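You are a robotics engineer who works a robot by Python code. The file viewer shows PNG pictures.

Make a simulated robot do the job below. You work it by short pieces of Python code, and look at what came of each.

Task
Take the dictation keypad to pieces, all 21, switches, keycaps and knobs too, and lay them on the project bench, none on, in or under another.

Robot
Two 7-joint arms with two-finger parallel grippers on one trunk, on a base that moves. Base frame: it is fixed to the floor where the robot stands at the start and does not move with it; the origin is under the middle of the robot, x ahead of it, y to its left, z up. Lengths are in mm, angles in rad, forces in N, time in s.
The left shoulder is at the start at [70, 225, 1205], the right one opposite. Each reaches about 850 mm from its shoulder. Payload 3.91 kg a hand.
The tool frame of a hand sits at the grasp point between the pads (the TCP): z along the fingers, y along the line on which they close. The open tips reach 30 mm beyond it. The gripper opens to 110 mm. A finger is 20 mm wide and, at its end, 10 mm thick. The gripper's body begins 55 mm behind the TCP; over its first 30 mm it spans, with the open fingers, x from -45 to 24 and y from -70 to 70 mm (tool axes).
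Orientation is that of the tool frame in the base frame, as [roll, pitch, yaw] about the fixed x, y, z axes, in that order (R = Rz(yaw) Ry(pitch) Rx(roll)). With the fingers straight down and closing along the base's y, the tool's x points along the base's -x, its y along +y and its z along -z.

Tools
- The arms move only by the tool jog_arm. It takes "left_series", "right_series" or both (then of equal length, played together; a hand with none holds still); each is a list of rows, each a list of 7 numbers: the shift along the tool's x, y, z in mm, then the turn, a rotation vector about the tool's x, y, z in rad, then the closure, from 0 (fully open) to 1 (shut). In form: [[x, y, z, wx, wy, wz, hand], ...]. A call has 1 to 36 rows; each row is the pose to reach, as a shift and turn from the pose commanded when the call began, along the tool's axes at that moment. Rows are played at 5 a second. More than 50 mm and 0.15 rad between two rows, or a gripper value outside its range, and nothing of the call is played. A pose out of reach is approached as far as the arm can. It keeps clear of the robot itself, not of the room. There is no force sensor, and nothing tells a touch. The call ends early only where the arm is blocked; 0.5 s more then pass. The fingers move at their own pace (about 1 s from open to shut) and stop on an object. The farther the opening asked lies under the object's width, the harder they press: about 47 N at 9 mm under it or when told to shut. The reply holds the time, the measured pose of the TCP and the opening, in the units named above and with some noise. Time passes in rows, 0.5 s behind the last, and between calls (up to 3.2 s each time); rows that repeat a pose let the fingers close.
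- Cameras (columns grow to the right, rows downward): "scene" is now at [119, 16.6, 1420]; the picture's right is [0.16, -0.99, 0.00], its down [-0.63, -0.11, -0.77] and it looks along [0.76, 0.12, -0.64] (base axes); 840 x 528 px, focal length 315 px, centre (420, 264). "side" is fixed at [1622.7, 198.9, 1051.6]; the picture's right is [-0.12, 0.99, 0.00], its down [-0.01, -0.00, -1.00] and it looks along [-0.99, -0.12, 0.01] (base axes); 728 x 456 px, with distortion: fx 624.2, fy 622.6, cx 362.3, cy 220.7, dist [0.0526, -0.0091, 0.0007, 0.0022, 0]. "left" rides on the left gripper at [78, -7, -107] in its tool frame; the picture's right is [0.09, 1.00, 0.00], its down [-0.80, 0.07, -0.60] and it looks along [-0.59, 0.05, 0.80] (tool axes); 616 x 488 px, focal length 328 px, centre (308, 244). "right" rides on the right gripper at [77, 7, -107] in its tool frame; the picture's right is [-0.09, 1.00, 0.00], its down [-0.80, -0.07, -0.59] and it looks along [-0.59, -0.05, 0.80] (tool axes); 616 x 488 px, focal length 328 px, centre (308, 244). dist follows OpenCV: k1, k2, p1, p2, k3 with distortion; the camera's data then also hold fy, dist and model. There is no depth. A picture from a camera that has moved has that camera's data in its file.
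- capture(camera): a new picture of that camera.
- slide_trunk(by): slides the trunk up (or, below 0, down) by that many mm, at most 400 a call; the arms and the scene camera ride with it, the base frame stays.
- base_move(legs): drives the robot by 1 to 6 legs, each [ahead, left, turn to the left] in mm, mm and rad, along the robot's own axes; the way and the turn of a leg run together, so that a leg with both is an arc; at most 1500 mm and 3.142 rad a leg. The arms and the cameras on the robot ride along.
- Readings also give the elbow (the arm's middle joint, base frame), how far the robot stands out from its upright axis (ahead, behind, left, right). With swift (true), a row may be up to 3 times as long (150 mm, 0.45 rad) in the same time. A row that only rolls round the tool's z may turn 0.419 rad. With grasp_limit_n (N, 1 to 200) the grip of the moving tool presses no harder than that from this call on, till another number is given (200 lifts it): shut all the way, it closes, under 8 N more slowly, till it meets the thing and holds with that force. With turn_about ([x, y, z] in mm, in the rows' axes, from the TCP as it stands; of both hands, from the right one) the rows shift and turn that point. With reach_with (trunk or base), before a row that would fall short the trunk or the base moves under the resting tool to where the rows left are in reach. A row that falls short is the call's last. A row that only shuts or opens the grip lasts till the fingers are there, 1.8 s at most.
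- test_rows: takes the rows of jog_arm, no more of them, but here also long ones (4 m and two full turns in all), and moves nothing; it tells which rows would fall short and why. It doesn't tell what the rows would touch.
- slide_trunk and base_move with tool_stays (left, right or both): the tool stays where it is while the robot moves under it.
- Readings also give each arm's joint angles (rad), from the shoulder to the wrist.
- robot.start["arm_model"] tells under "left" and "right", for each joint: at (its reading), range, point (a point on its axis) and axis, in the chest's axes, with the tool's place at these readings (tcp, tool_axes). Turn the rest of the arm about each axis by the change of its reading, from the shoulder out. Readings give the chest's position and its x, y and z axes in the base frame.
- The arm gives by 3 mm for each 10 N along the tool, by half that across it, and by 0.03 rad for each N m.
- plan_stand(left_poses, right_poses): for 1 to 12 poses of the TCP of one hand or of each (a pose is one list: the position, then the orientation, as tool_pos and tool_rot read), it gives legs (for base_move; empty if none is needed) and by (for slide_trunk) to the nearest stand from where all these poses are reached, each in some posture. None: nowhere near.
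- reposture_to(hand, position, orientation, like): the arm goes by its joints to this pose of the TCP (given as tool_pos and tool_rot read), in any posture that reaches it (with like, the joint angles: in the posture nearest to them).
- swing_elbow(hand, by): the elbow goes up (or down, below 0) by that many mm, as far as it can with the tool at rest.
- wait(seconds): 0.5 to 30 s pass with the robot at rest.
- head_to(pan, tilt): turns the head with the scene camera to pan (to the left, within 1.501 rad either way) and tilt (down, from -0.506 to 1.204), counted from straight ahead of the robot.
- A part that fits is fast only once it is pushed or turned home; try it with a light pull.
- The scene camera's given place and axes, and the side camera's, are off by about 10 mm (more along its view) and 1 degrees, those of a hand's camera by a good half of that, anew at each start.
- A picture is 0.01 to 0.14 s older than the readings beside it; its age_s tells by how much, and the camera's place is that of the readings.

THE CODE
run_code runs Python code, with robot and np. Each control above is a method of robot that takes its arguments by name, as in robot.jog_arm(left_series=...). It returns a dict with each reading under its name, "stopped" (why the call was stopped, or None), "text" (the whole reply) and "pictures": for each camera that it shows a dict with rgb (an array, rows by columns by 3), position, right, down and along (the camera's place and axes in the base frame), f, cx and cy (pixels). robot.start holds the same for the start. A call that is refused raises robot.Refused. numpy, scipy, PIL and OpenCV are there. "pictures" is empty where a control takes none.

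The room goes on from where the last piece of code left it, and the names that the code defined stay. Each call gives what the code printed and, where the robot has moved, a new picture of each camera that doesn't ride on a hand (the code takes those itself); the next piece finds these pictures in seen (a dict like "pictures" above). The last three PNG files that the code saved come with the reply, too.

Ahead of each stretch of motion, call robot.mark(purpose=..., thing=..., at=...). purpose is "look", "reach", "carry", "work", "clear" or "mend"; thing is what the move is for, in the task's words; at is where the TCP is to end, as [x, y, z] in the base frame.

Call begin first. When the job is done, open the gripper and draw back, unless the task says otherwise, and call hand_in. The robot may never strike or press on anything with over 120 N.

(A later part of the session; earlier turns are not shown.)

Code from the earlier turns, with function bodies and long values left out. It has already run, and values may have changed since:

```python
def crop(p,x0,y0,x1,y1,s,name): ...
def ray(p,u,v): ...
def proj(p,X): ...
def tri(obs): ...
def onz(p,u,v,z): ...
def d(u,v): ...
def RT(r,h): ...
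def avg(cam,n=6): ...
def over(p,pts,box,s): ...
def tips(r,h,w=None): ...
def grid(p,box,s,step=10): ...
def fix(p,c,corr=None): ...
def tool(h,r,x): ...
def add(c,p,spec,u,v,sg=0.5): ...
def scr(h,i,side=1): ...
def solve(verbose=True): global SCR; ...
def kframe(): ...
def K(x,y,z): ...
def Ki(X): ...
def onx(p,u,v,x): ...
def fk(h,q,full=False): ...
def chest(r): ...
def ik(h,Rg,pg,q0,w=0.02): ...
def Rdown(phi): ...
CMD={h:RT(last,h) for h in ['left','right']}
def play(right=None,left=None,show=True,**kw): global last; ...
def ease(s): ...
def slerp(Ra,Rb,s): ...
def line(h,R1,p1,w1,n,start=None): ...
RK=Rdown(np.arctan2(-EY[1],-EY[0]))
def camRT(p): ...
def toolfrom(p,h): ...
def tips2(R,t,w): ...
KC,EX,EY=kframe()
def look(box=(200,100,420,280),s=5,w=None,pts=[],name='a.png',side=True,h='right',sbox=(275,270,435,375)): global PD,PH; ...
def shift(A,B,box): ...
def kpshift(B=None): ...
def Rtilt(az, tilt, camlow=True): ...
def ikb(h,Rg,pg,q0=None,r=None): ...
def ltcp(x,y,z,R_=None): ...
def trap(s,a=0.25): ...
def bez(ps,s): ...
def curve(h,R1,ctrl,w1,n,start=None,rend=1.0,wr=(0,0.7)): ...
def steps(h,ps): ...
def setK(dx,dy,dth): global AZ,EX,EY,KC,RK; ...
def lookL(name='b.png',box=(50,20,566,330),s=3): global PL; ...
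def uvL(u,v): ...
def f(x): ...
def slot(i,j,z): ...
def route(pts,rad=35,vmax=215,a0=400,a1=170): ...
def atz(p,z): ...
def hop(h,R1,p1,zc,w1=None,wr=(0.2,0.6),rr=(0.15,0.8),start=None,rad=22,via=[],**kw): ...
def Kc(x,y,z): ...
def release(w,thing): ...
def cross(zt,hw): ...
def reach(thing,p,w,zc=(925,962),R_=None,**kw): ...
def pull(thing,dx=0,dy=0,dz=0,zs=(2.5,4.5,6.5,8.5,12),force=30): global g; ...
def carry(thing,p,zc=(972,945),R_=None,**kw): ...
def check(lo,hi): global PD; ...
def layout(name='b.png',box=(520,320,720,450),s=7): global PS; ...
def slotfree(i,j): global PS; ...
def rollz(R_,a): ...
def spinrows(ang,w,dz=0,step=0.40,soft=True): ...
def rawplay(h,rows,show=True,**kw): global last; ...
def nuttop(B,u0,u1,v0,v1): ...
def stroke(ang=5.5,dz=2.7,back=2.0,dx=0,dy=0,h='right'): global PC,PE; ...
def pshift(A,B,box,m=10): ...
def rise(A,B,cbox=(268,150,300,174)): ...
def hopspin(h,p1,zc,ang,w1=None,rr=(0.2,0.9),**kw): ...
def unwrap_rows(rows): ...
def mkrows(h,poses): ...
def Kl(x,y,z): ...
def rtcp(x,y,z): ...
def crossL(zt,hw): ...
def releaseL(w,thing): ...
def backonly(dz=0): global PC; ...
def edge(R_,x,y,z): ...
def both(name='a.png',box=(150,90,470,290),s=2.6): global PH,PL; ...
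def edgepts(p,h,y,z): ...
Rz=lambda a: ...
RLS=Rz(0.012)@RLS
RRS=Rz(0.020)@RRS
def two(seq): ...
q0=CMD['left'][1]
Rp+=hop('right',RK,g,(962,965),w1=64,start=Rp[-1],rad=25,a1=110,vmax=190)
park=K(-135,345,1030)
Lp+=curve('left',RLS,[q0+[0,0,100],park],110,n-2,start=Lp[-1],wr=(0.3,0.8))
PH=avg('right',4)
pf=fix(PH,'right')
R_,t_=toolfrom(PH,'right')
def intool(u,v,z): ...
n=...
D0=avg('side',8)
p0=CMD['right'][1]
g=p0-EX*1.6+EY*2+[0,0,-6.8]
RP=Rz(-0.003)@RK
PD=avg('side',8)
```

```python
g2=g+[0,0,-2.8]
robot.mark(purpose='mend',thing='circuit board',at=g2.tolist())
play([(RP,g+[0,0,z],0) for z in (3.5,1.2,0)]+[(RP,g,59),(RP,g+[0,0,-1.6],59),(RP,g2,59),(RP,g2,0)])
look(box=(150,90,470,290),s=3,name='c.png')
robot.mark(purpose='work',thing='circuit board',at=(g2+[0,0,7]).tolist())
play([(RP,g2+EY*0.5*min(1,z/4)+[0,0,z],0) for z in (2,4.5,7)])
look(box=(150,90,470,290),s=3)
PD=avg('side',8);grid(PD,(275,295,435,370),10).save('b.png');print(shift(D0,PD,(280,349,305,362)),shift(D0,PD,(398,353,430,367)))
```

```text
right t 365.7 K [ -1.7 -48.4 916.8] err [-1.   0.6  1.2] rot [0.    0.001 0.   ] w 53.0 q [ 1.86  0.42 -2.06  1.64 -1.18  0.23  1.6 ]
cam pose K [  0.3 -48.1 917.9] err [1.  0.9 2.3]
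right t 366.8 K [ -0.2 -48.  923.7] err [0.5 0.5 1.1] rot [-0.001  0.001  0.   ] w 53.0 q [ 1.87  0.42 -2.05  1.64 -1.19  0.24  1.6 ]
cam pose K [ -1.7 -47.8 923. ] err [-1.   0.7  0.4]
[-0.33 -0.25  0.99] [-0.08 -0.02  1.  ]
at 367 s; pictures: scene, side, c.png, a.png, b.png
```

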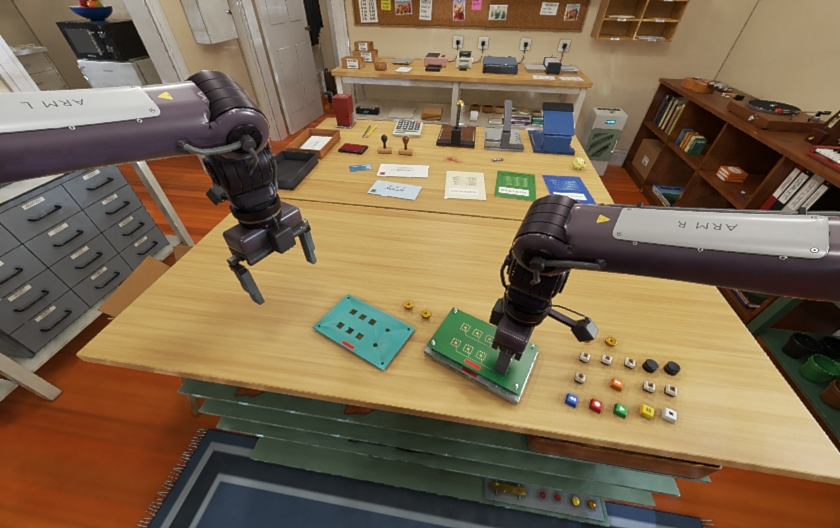

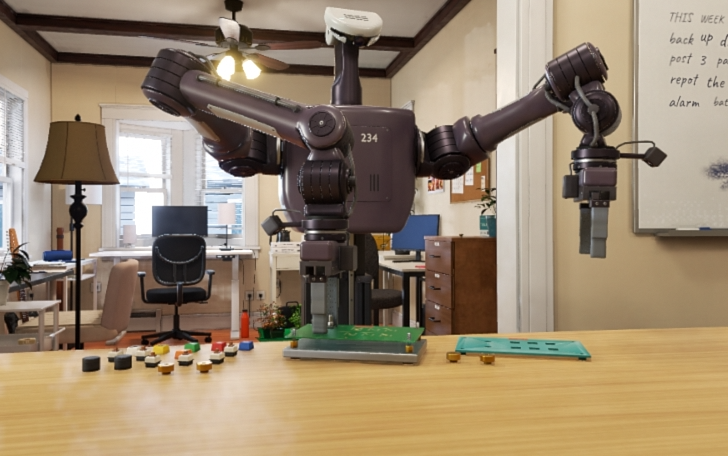

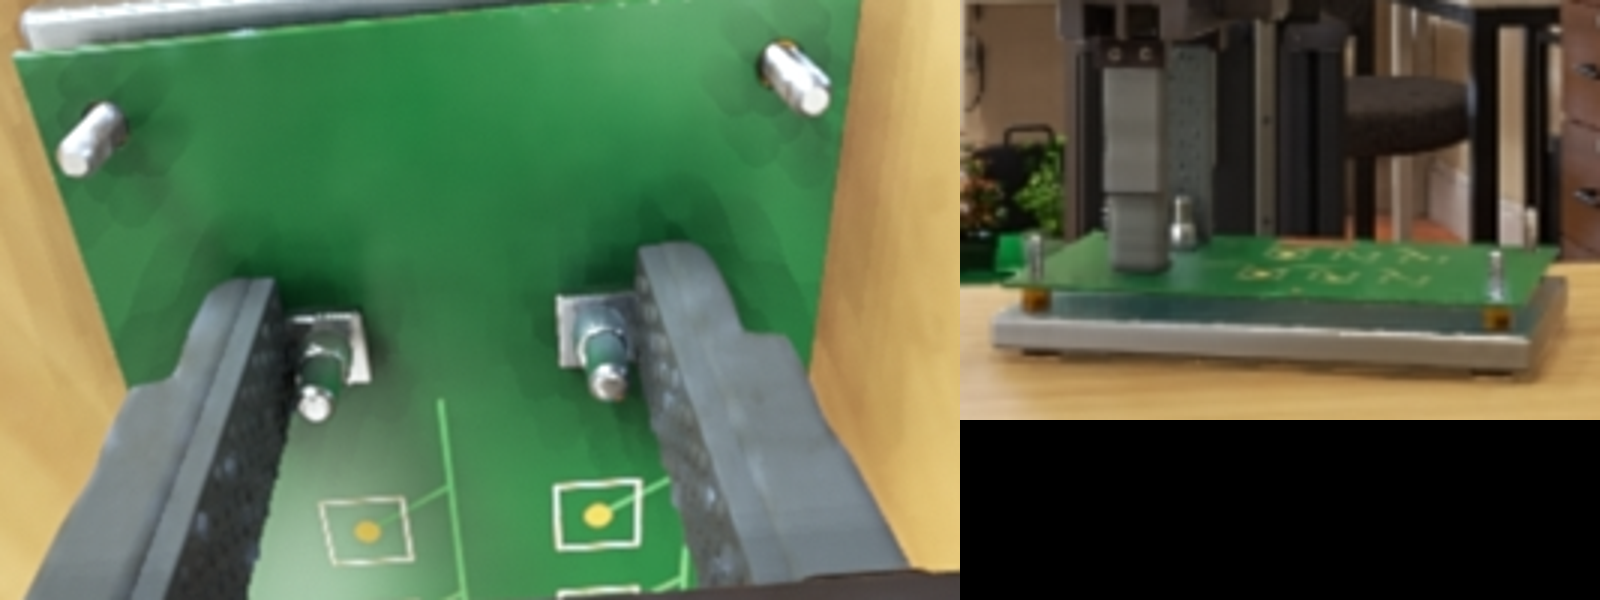

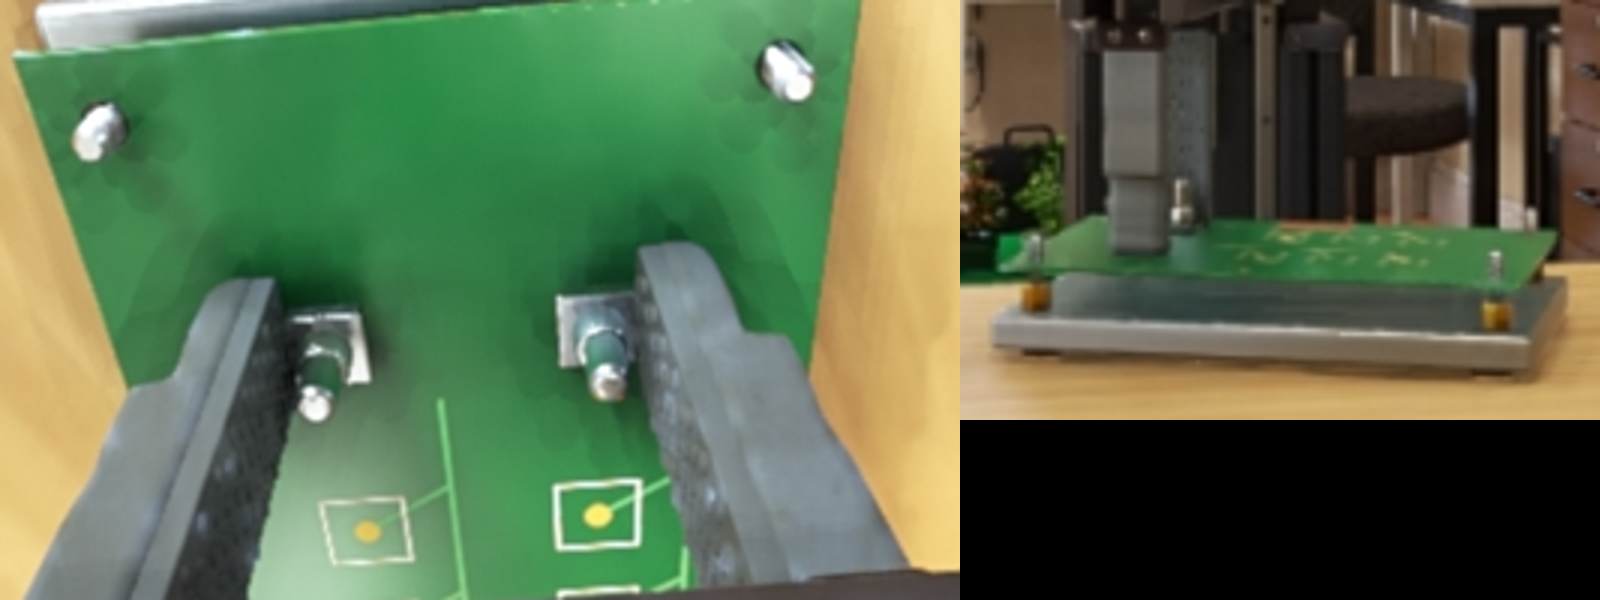

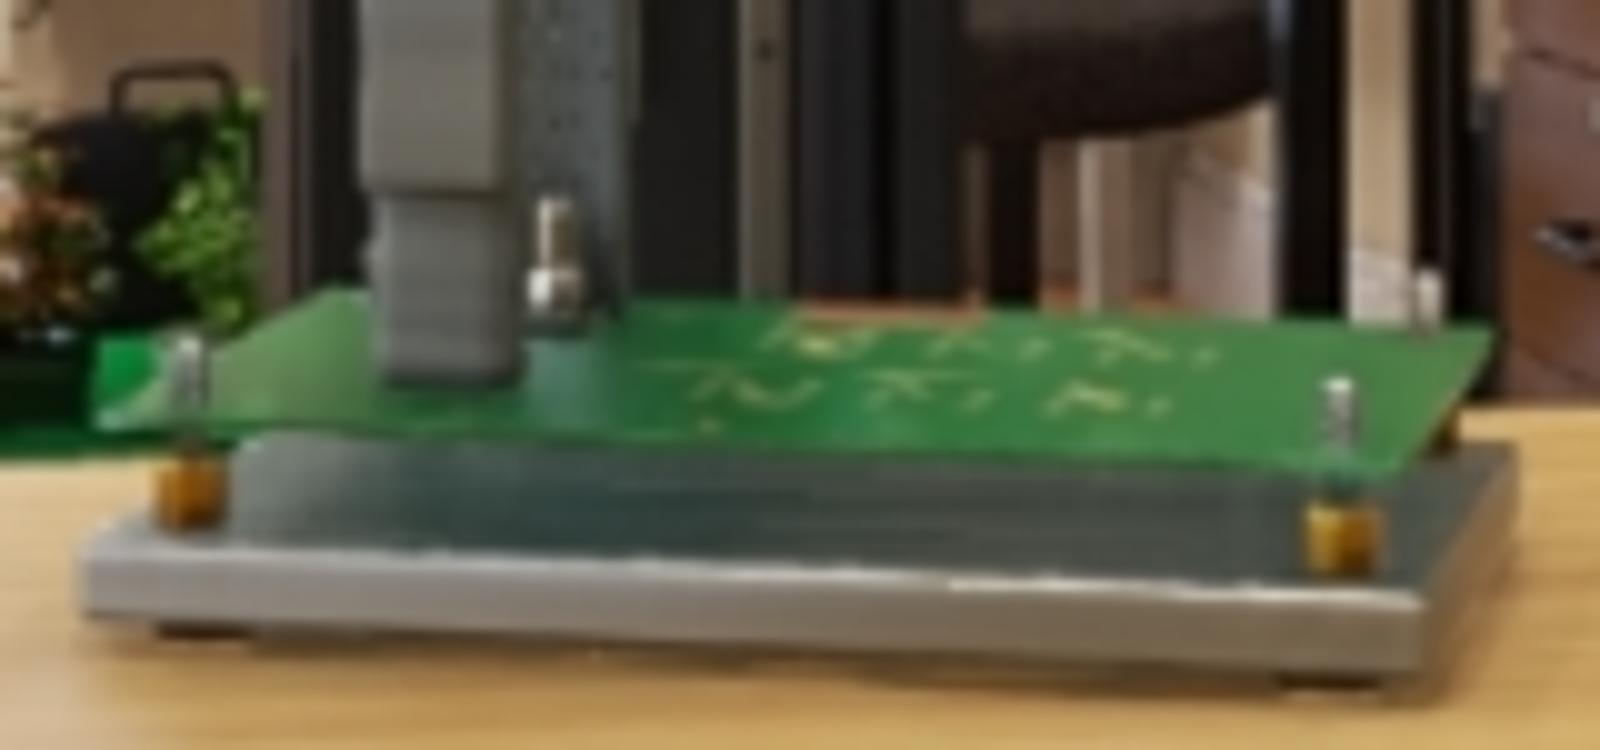

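```python
robot.mark(purpose='carry',thing='circuit board',at=(g2+[0,0,36]).tolist())
play([(RP,g2+EY*0.5+[0,0,z],0) for z in (9.5,13,17,22,28,33,36)])
look(box=(150,90,470,290),s=3)
PD=avg('side',8);grid(PD,(275,290,435,370),10).save('b.png');print(shift(D0,PD,(280,349,305,362)),shift(D0,PD,(398,353,430,367)))
tgt=atz(g2+EX*142,892.8)
ps=[(RP,p,0) for p in route([CMD['right'][1],atz(tgt,g2[2]+36),tgt],rad=22,vmax=110,a0=150,a1=70)]
print(np.array([Ki(p[1]) for p in ps]).round(0).T);print(robot.test_rows(right_series=mkrows('right',ps))['text'])
```

```text
right t 368.6 K [ -0.5 -46.5 953.3] err [0.2 2.  1.7] rot [-0.001  0.001  0.   ] w 53.0 q [ 1.94  0.42 -2.04  1.66 -1.23  0.3   1.61]
cam pose K [  0.5 -47.3 953. ] err [1.2 1.2 1.4]
[-0.12  0.    1.  ] [ 0.81 -0.04  0.99]
[[  2.  11.  25.  44.  65.  86. 107. 126. 138. 141. 141. 141. 141. 141. 141.]
 [-49. -49. -49. -49. -49. -49. -49. -49. -49. -49. -49. -49. -49. -49. -49.]
 [952. 952. 952. 952. 952. 952. 952. 951. 939. 926. 914. 905. 898. 894. 893.]]
every row is in reach
at 369 s; pictures: scene, side, a.png, b.png
```

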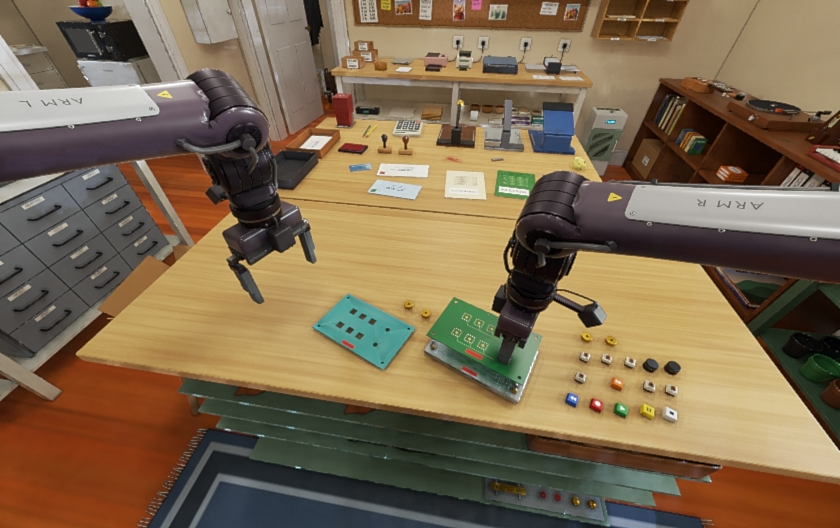

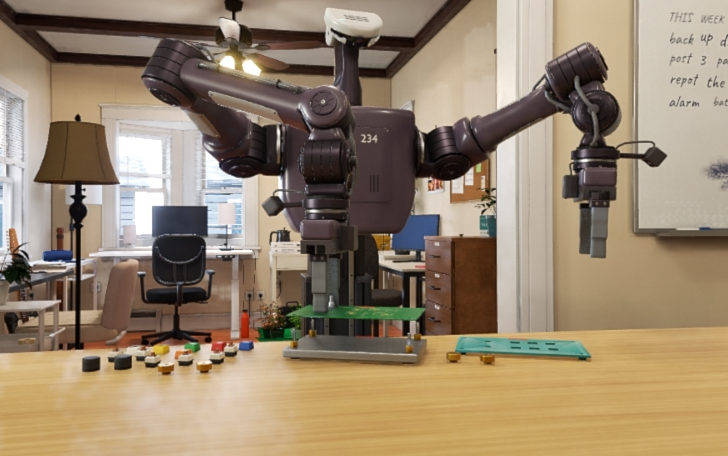

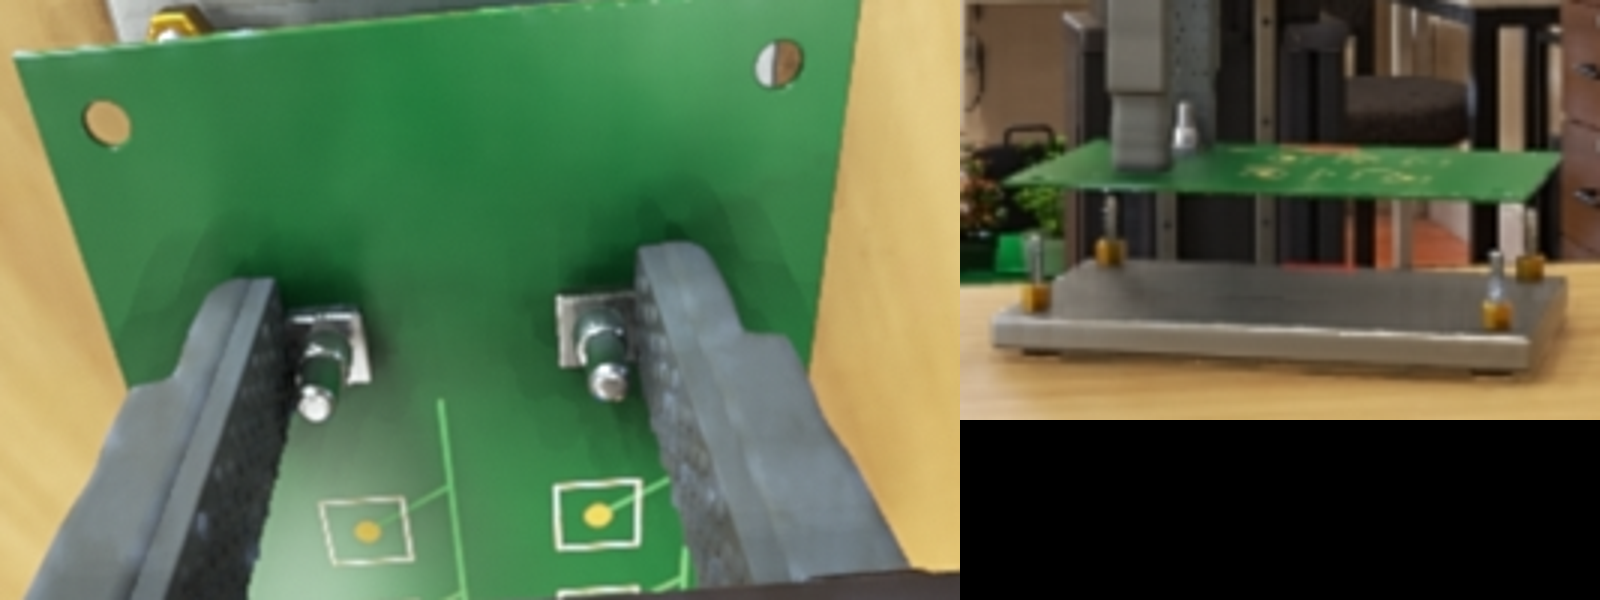

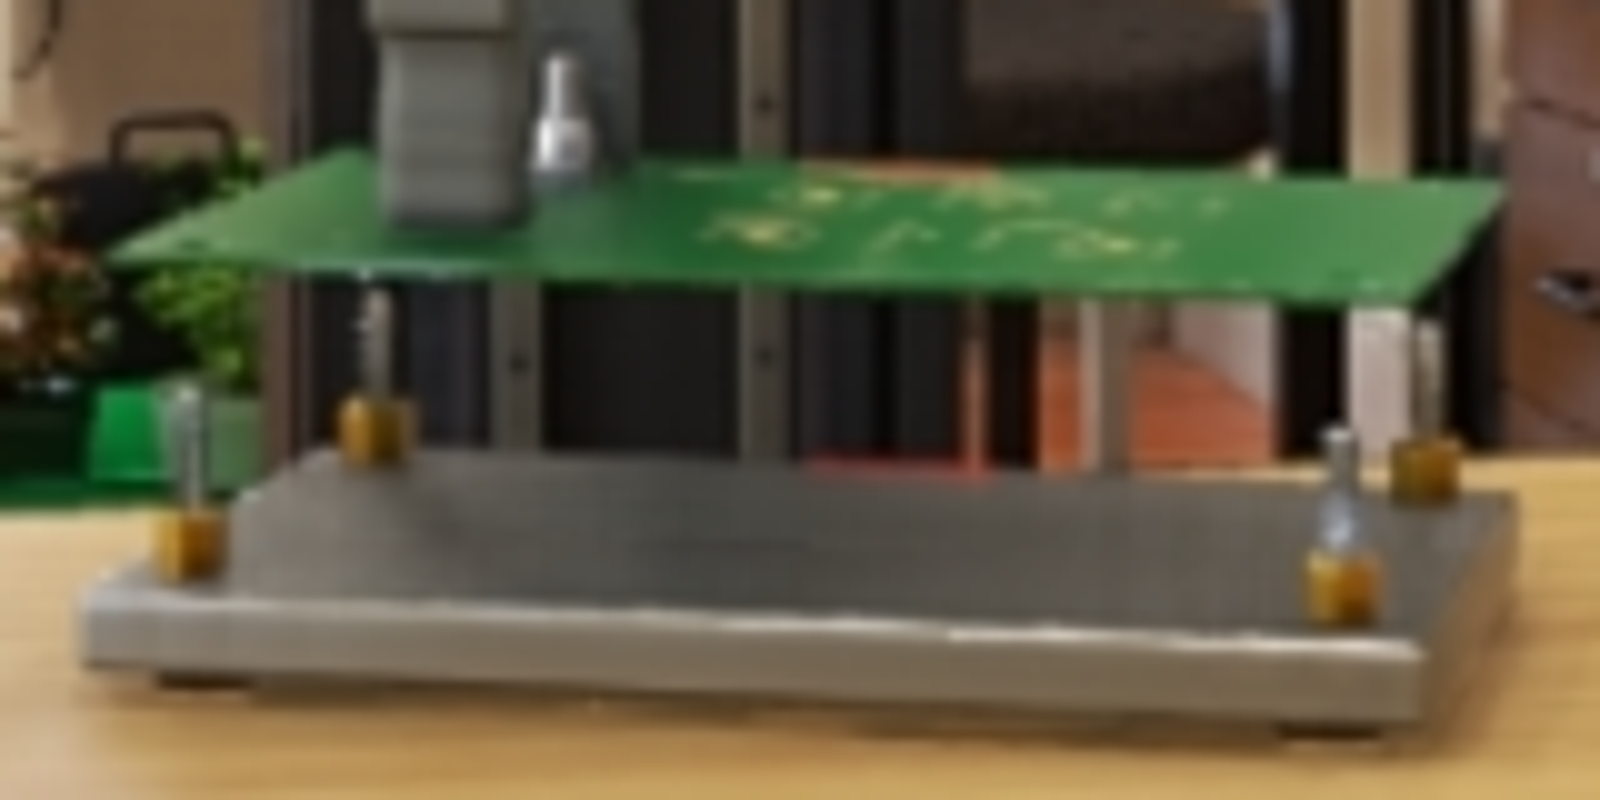

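```python
robot.mark(purpose='carry',thing='circuit board',at=tgt.tolist())
play(ps)
look(box=(150,90,470,290),s=3,sbox=(250,300,440,400))
PD=avg('side',8);grid(PD,(255,320,445,400),8).save('b.png')
```

```text
right t 371.9 K [141.3 -48.3 893.4] err [0.  0.7 0.6] rot [ 0.002 -0.005 -0.002] w 53.0 q [ 1.74  0.2  -2.24  0.94 -1.13  0.5   1.19]
cam pose K [141.1 -49.2 894.7] err [-0.2 -0.2  1.9]
at 372 s; pictures: scene, side, a.png, b.png
```

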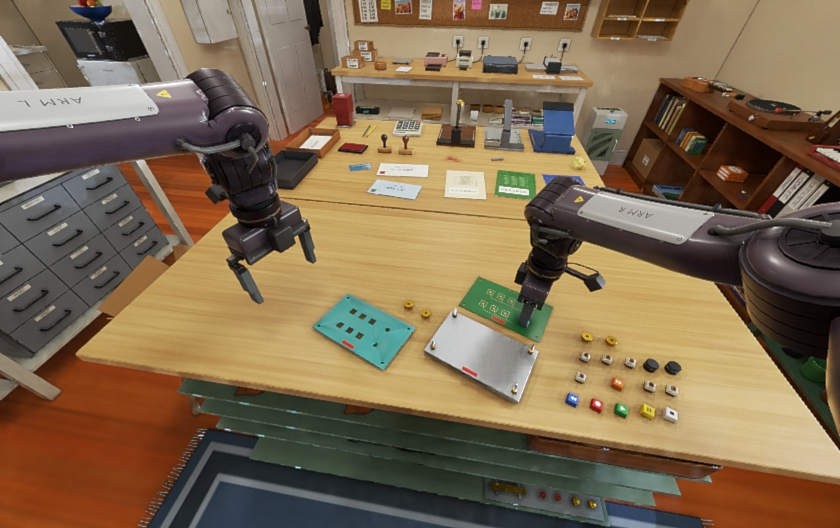

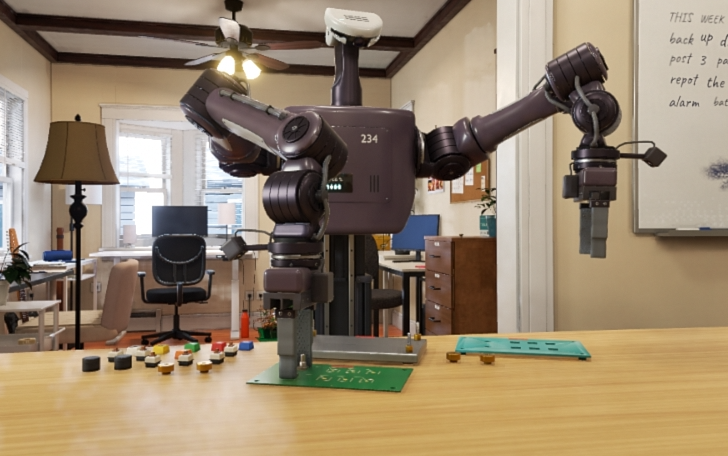

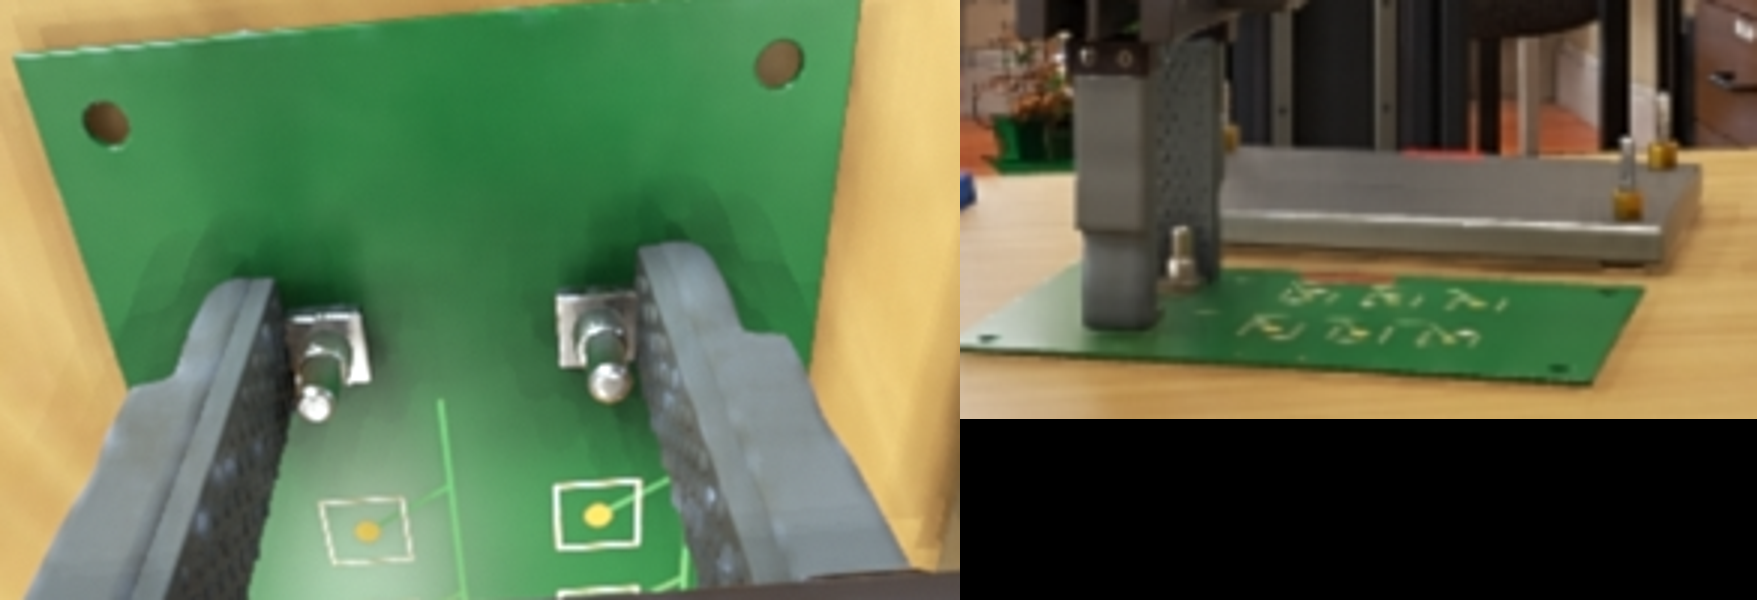

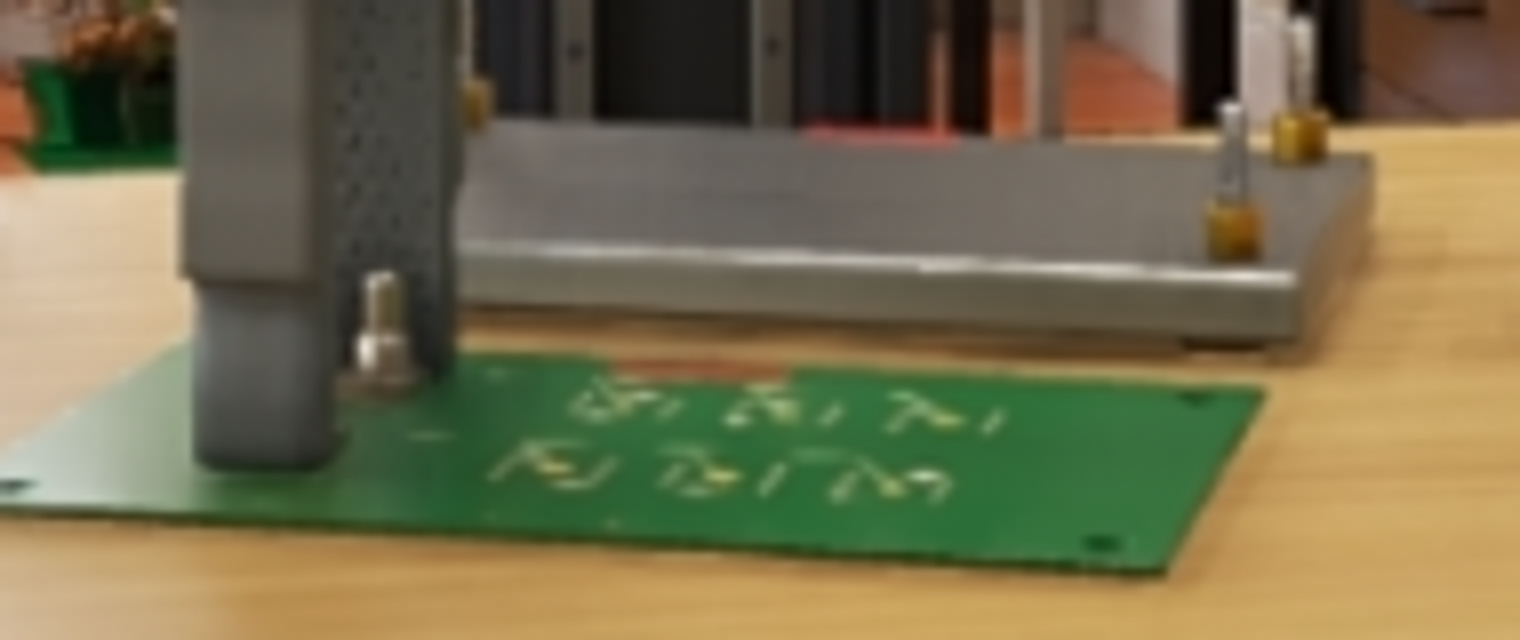

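```python
print(CMD['right'][1], Ki(CMD['right'][1]))
p=robot.capture(camera='right')['pictures']['right']
from PIL import Image
Image.fromarray(p['rgb']).save('r.png')
p=robot.capture(camera='side')['pictures']['side']
Image.fromarray(p['rgb']).resize((1456,912)).save('sd.png')
p=robot.capture(camera='scene')['pictures']['scene']
Image.fromarray(p['rgb']).resize((1680,1056)).save('sc.png')
```

```text
[853.722  21.263 892.8  ] [141.3 -49.  892.8]
at 372 s; pictures: r.png, sd.png, sc.png
```

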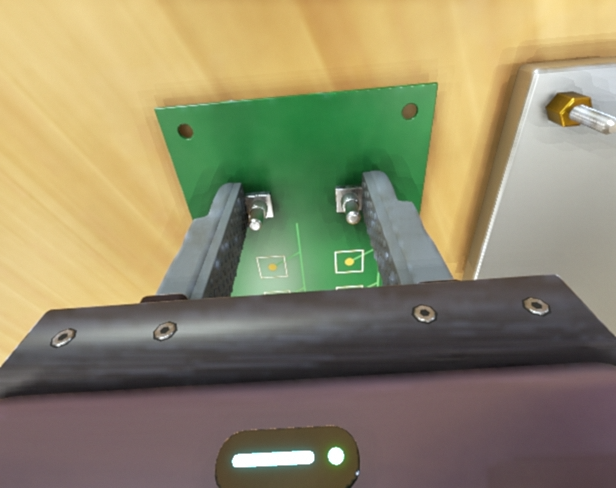

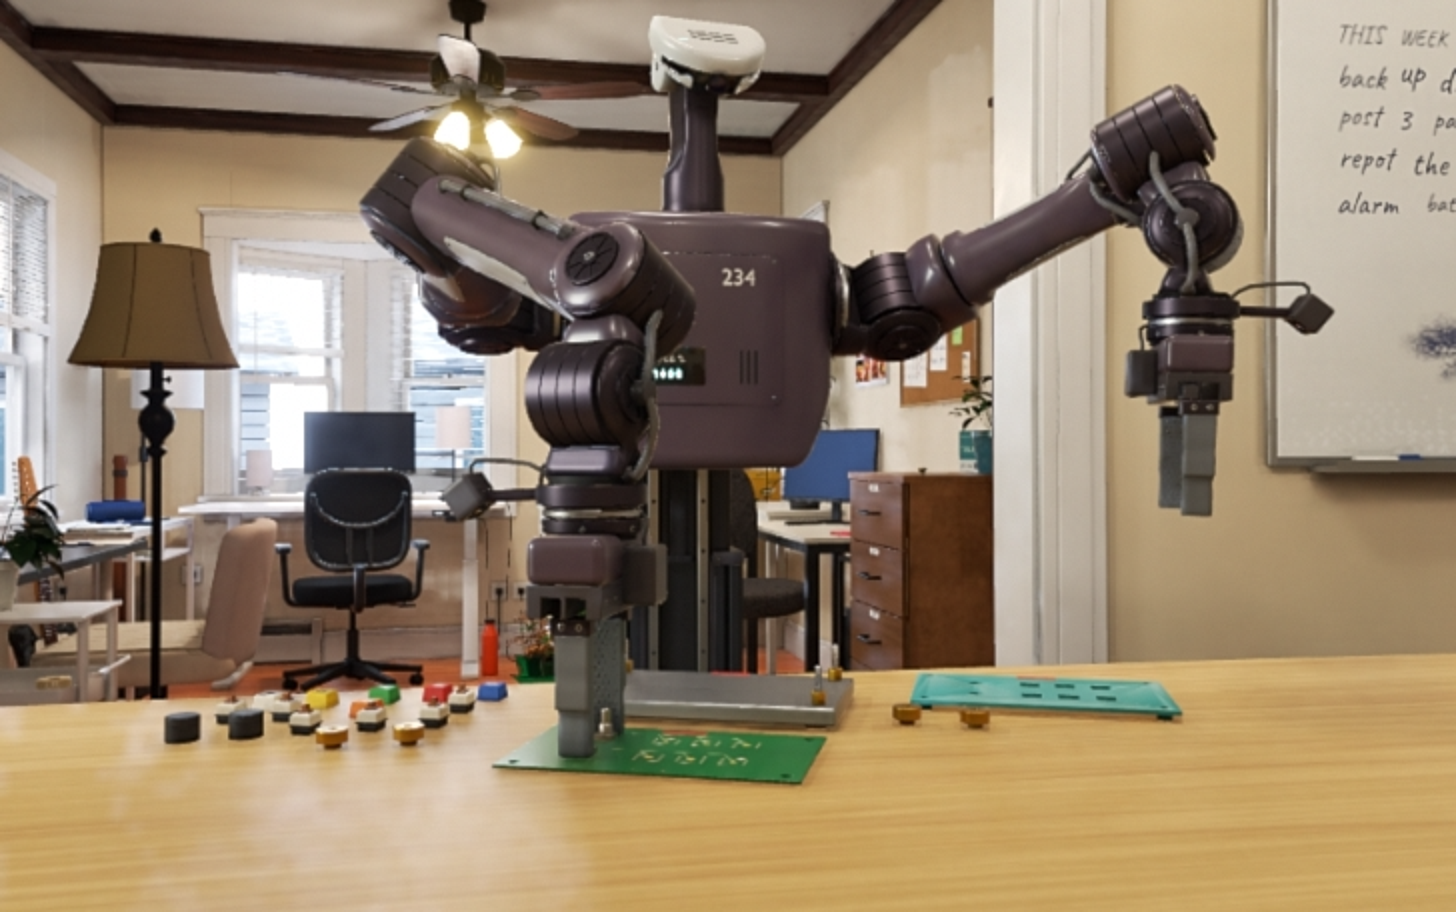

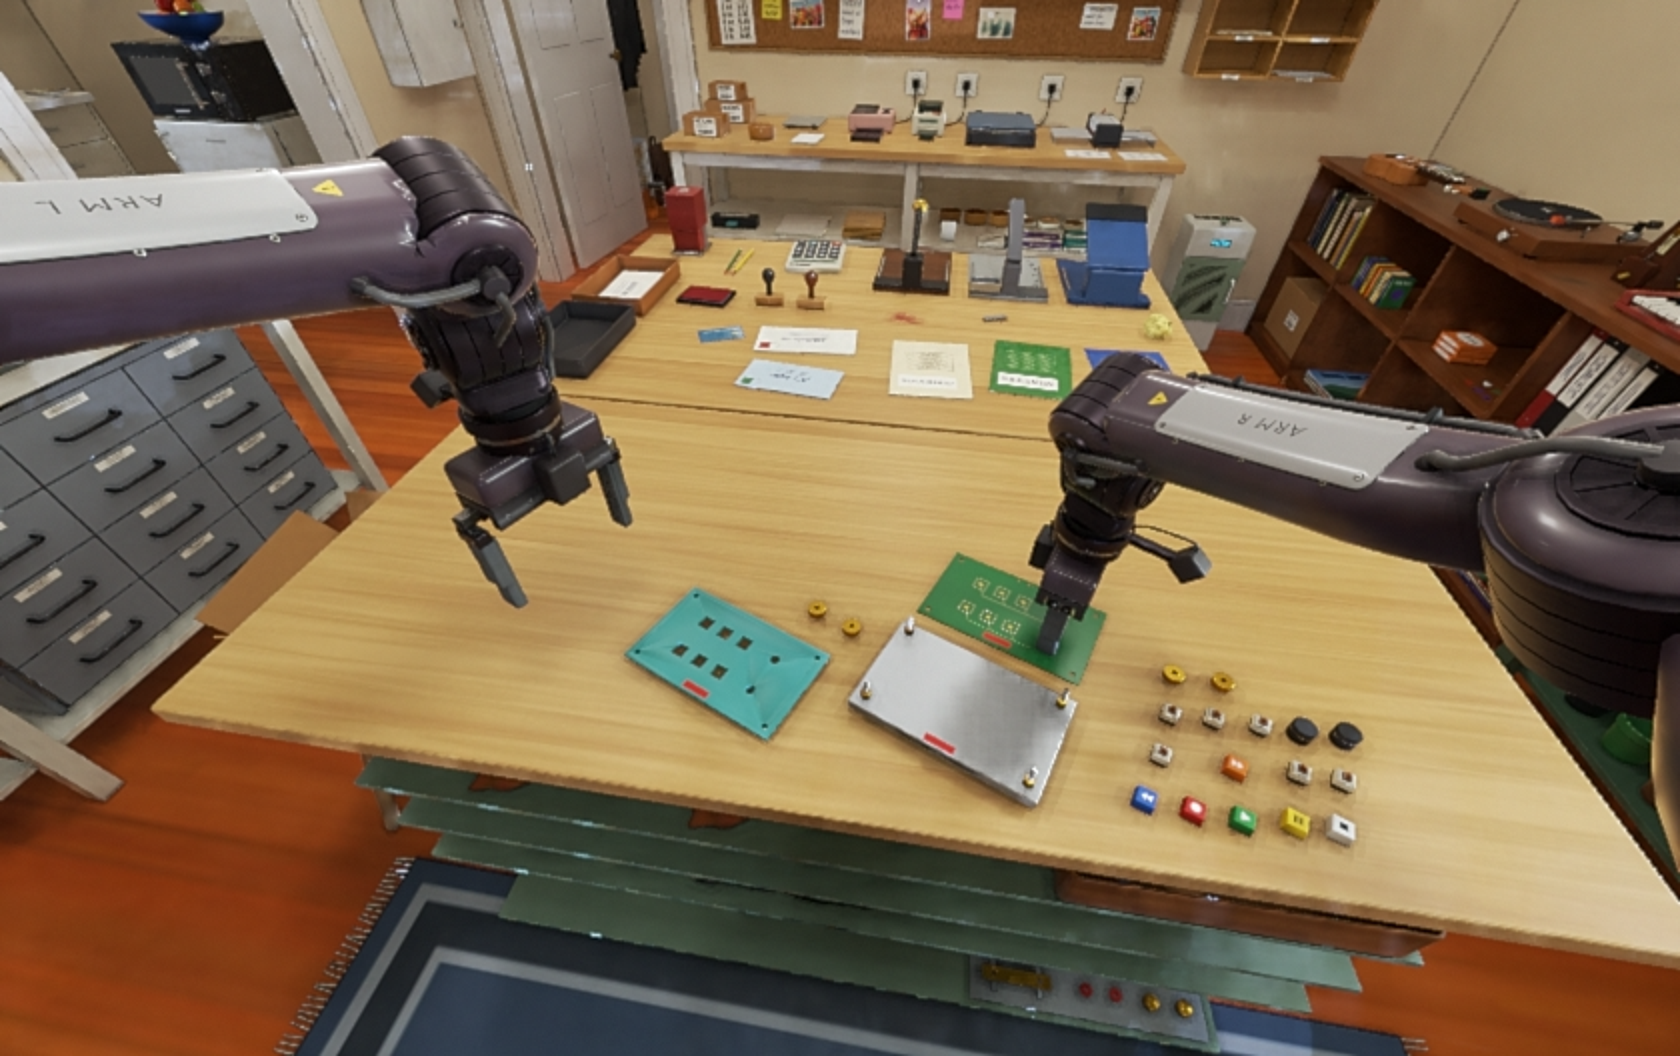

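```python
p0=CMD['right'][1].copy()
end=K(40,-230,1050)
ps=curve('right',RP,[p0+[0,0,90],p0+[0,0,150],end],110,12,start=(RP,p0,66),wr=(0.3,0.8))
print(steps('right',ps)); print(np.array([[*Ki(p),w] for _,p,w in ps]).round(1))
tr=robot.test_rows(right_series=mkrows('right',ps)); print(tr['text'][:400])
if steps('right',ps)[0]<50:
    release(66,'circuit board')
    robot.mark(purpose='clear',thing='circuit board',at=end.tolist())
    play(ps)
p=avg('scene',6); grid(p,(290,250,710,450),4).save('sc.png')
p=avg('side',6); grid(p,(60,310,620,410),3).save('sd.png')
p=avg('right',4); Image.fromarray(p['rgb']).resize((1232,976)).save('r.png')
```

```text
[44.951  0.   ]
[[ 141.3  -49.   897.8   66. ]
 [ 141.3  -49.1  912.3   66. ]
 [ 140.8  -49.8  935.2   66. ]
 [ 139.1  -52.9  960.4   68.9]
 [ 135.3  -59.6  982.8   76.3]
 [ 128.6  -71.6 1002.4   83.6]
 [ 118.2  -90.3 1019.    90.9]
 [ 103.1 -117.2 1032.3   98.3]
 [  82.7 -153.7 1042.1  105.6]
 [  60.9 -192.7 1047.5  110. ]
 [  45.5 -220.1 1049.5  110. ]
 [  40.  -230.  1050.   110. ]]
every row is in reach
right t 375.5 K [  37.1 -229.2 1048.8] err [-2.9  0.8 -1.2] rot [ 0.006  0.003 -0.001] w 109.9 q [ 2.39  0.88 -2.31  1.86 -1.37  0.45  1.23]
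at 375 s; pictures: scene, side, sc.png, sd.png, r.png
```

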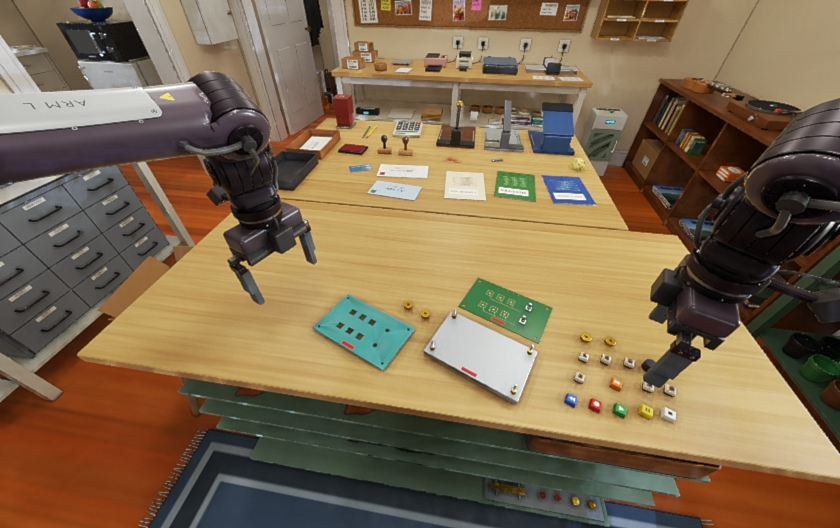

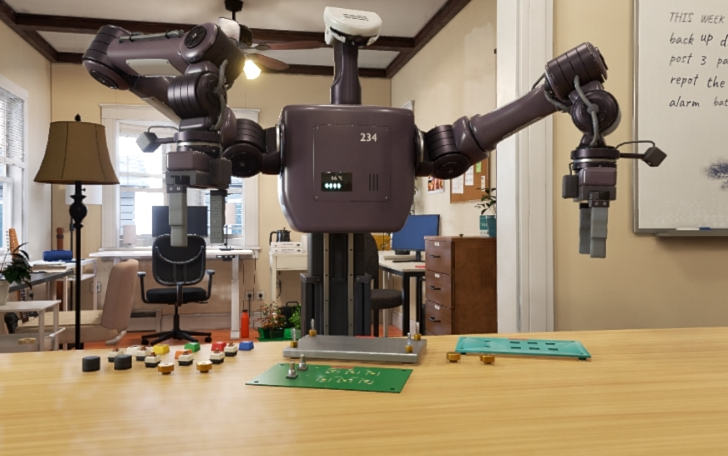

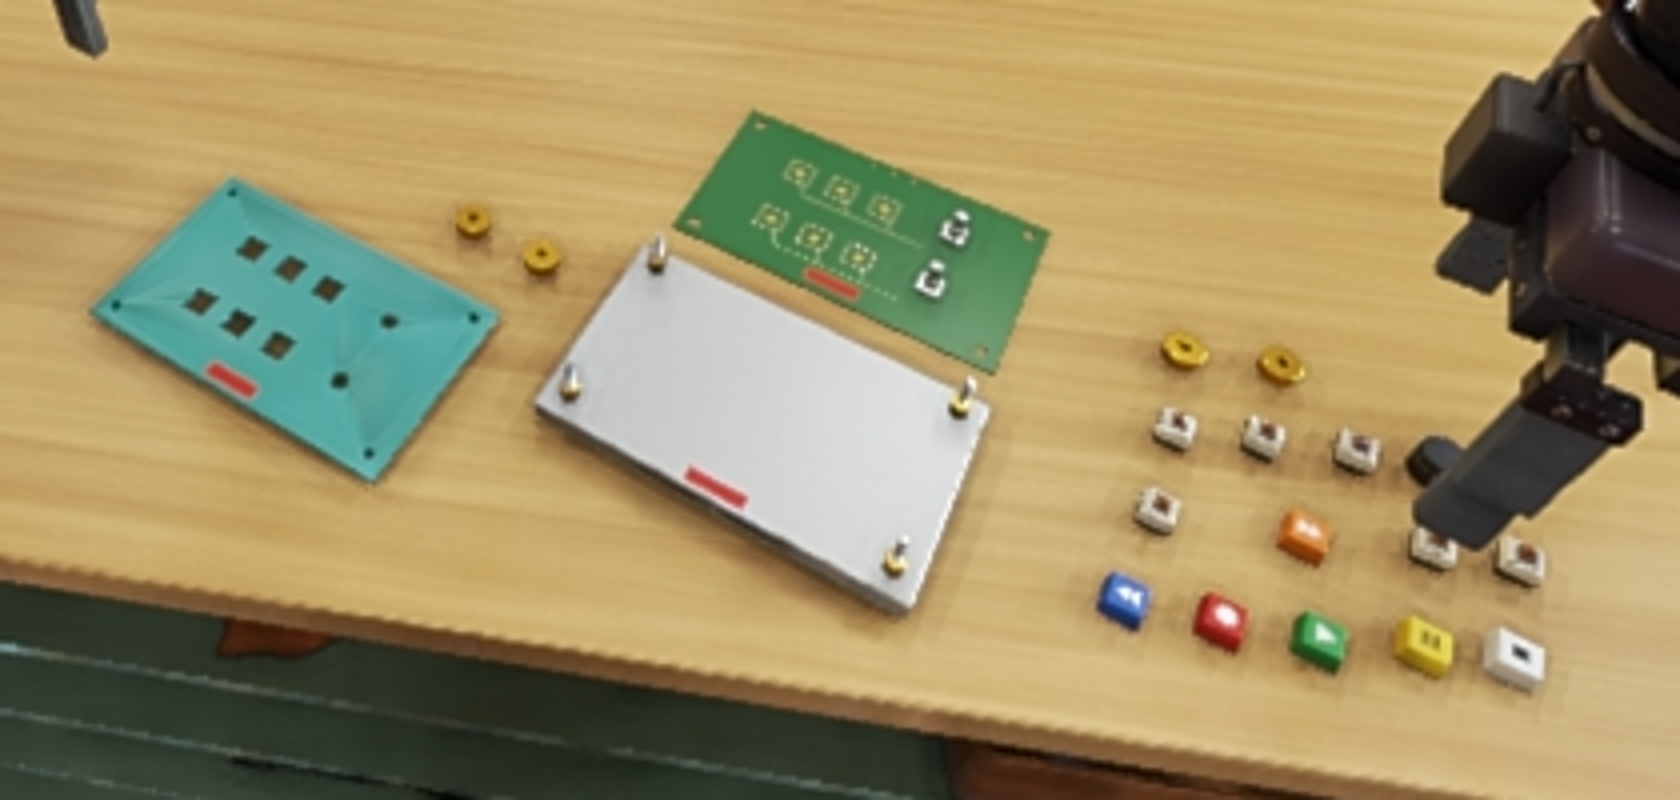

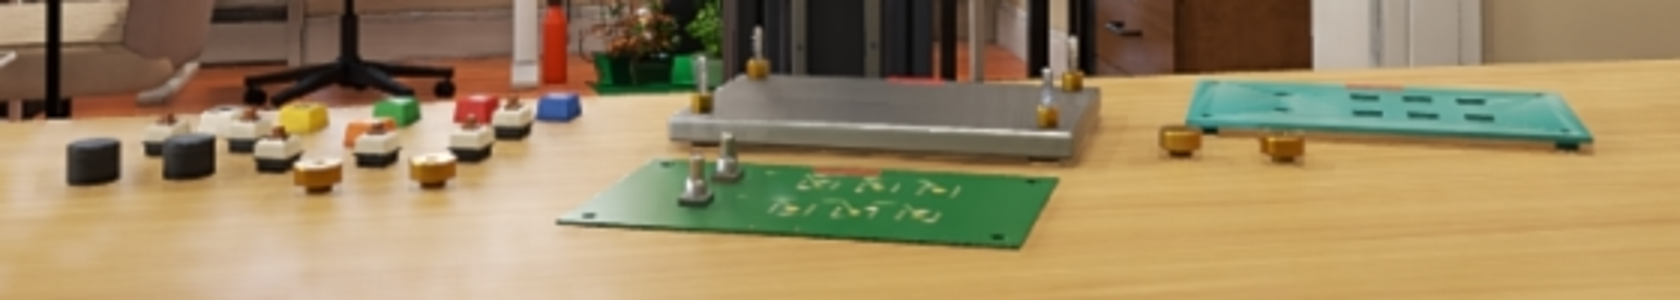

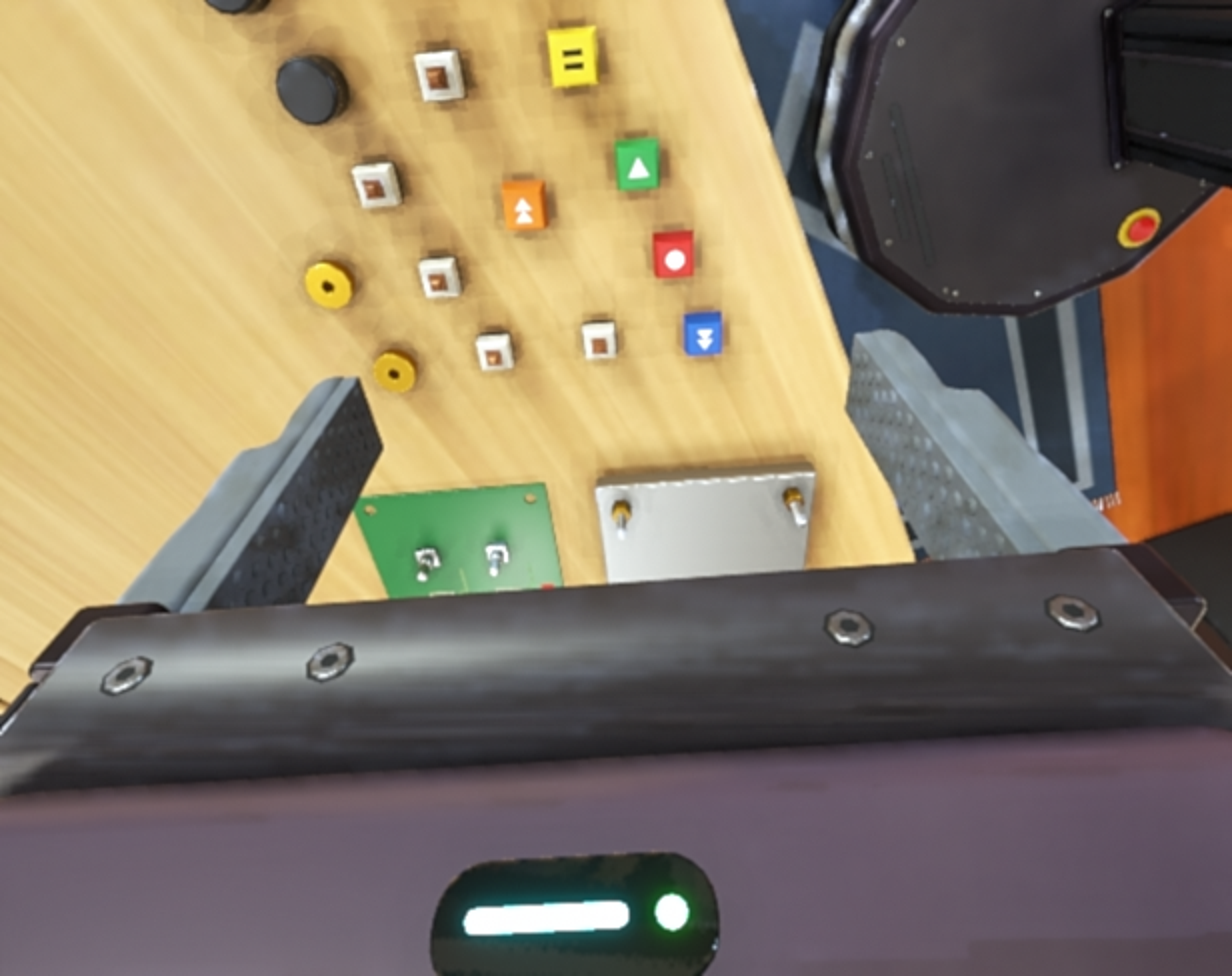

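Request:
hand_in()

```text
Handed in.
```

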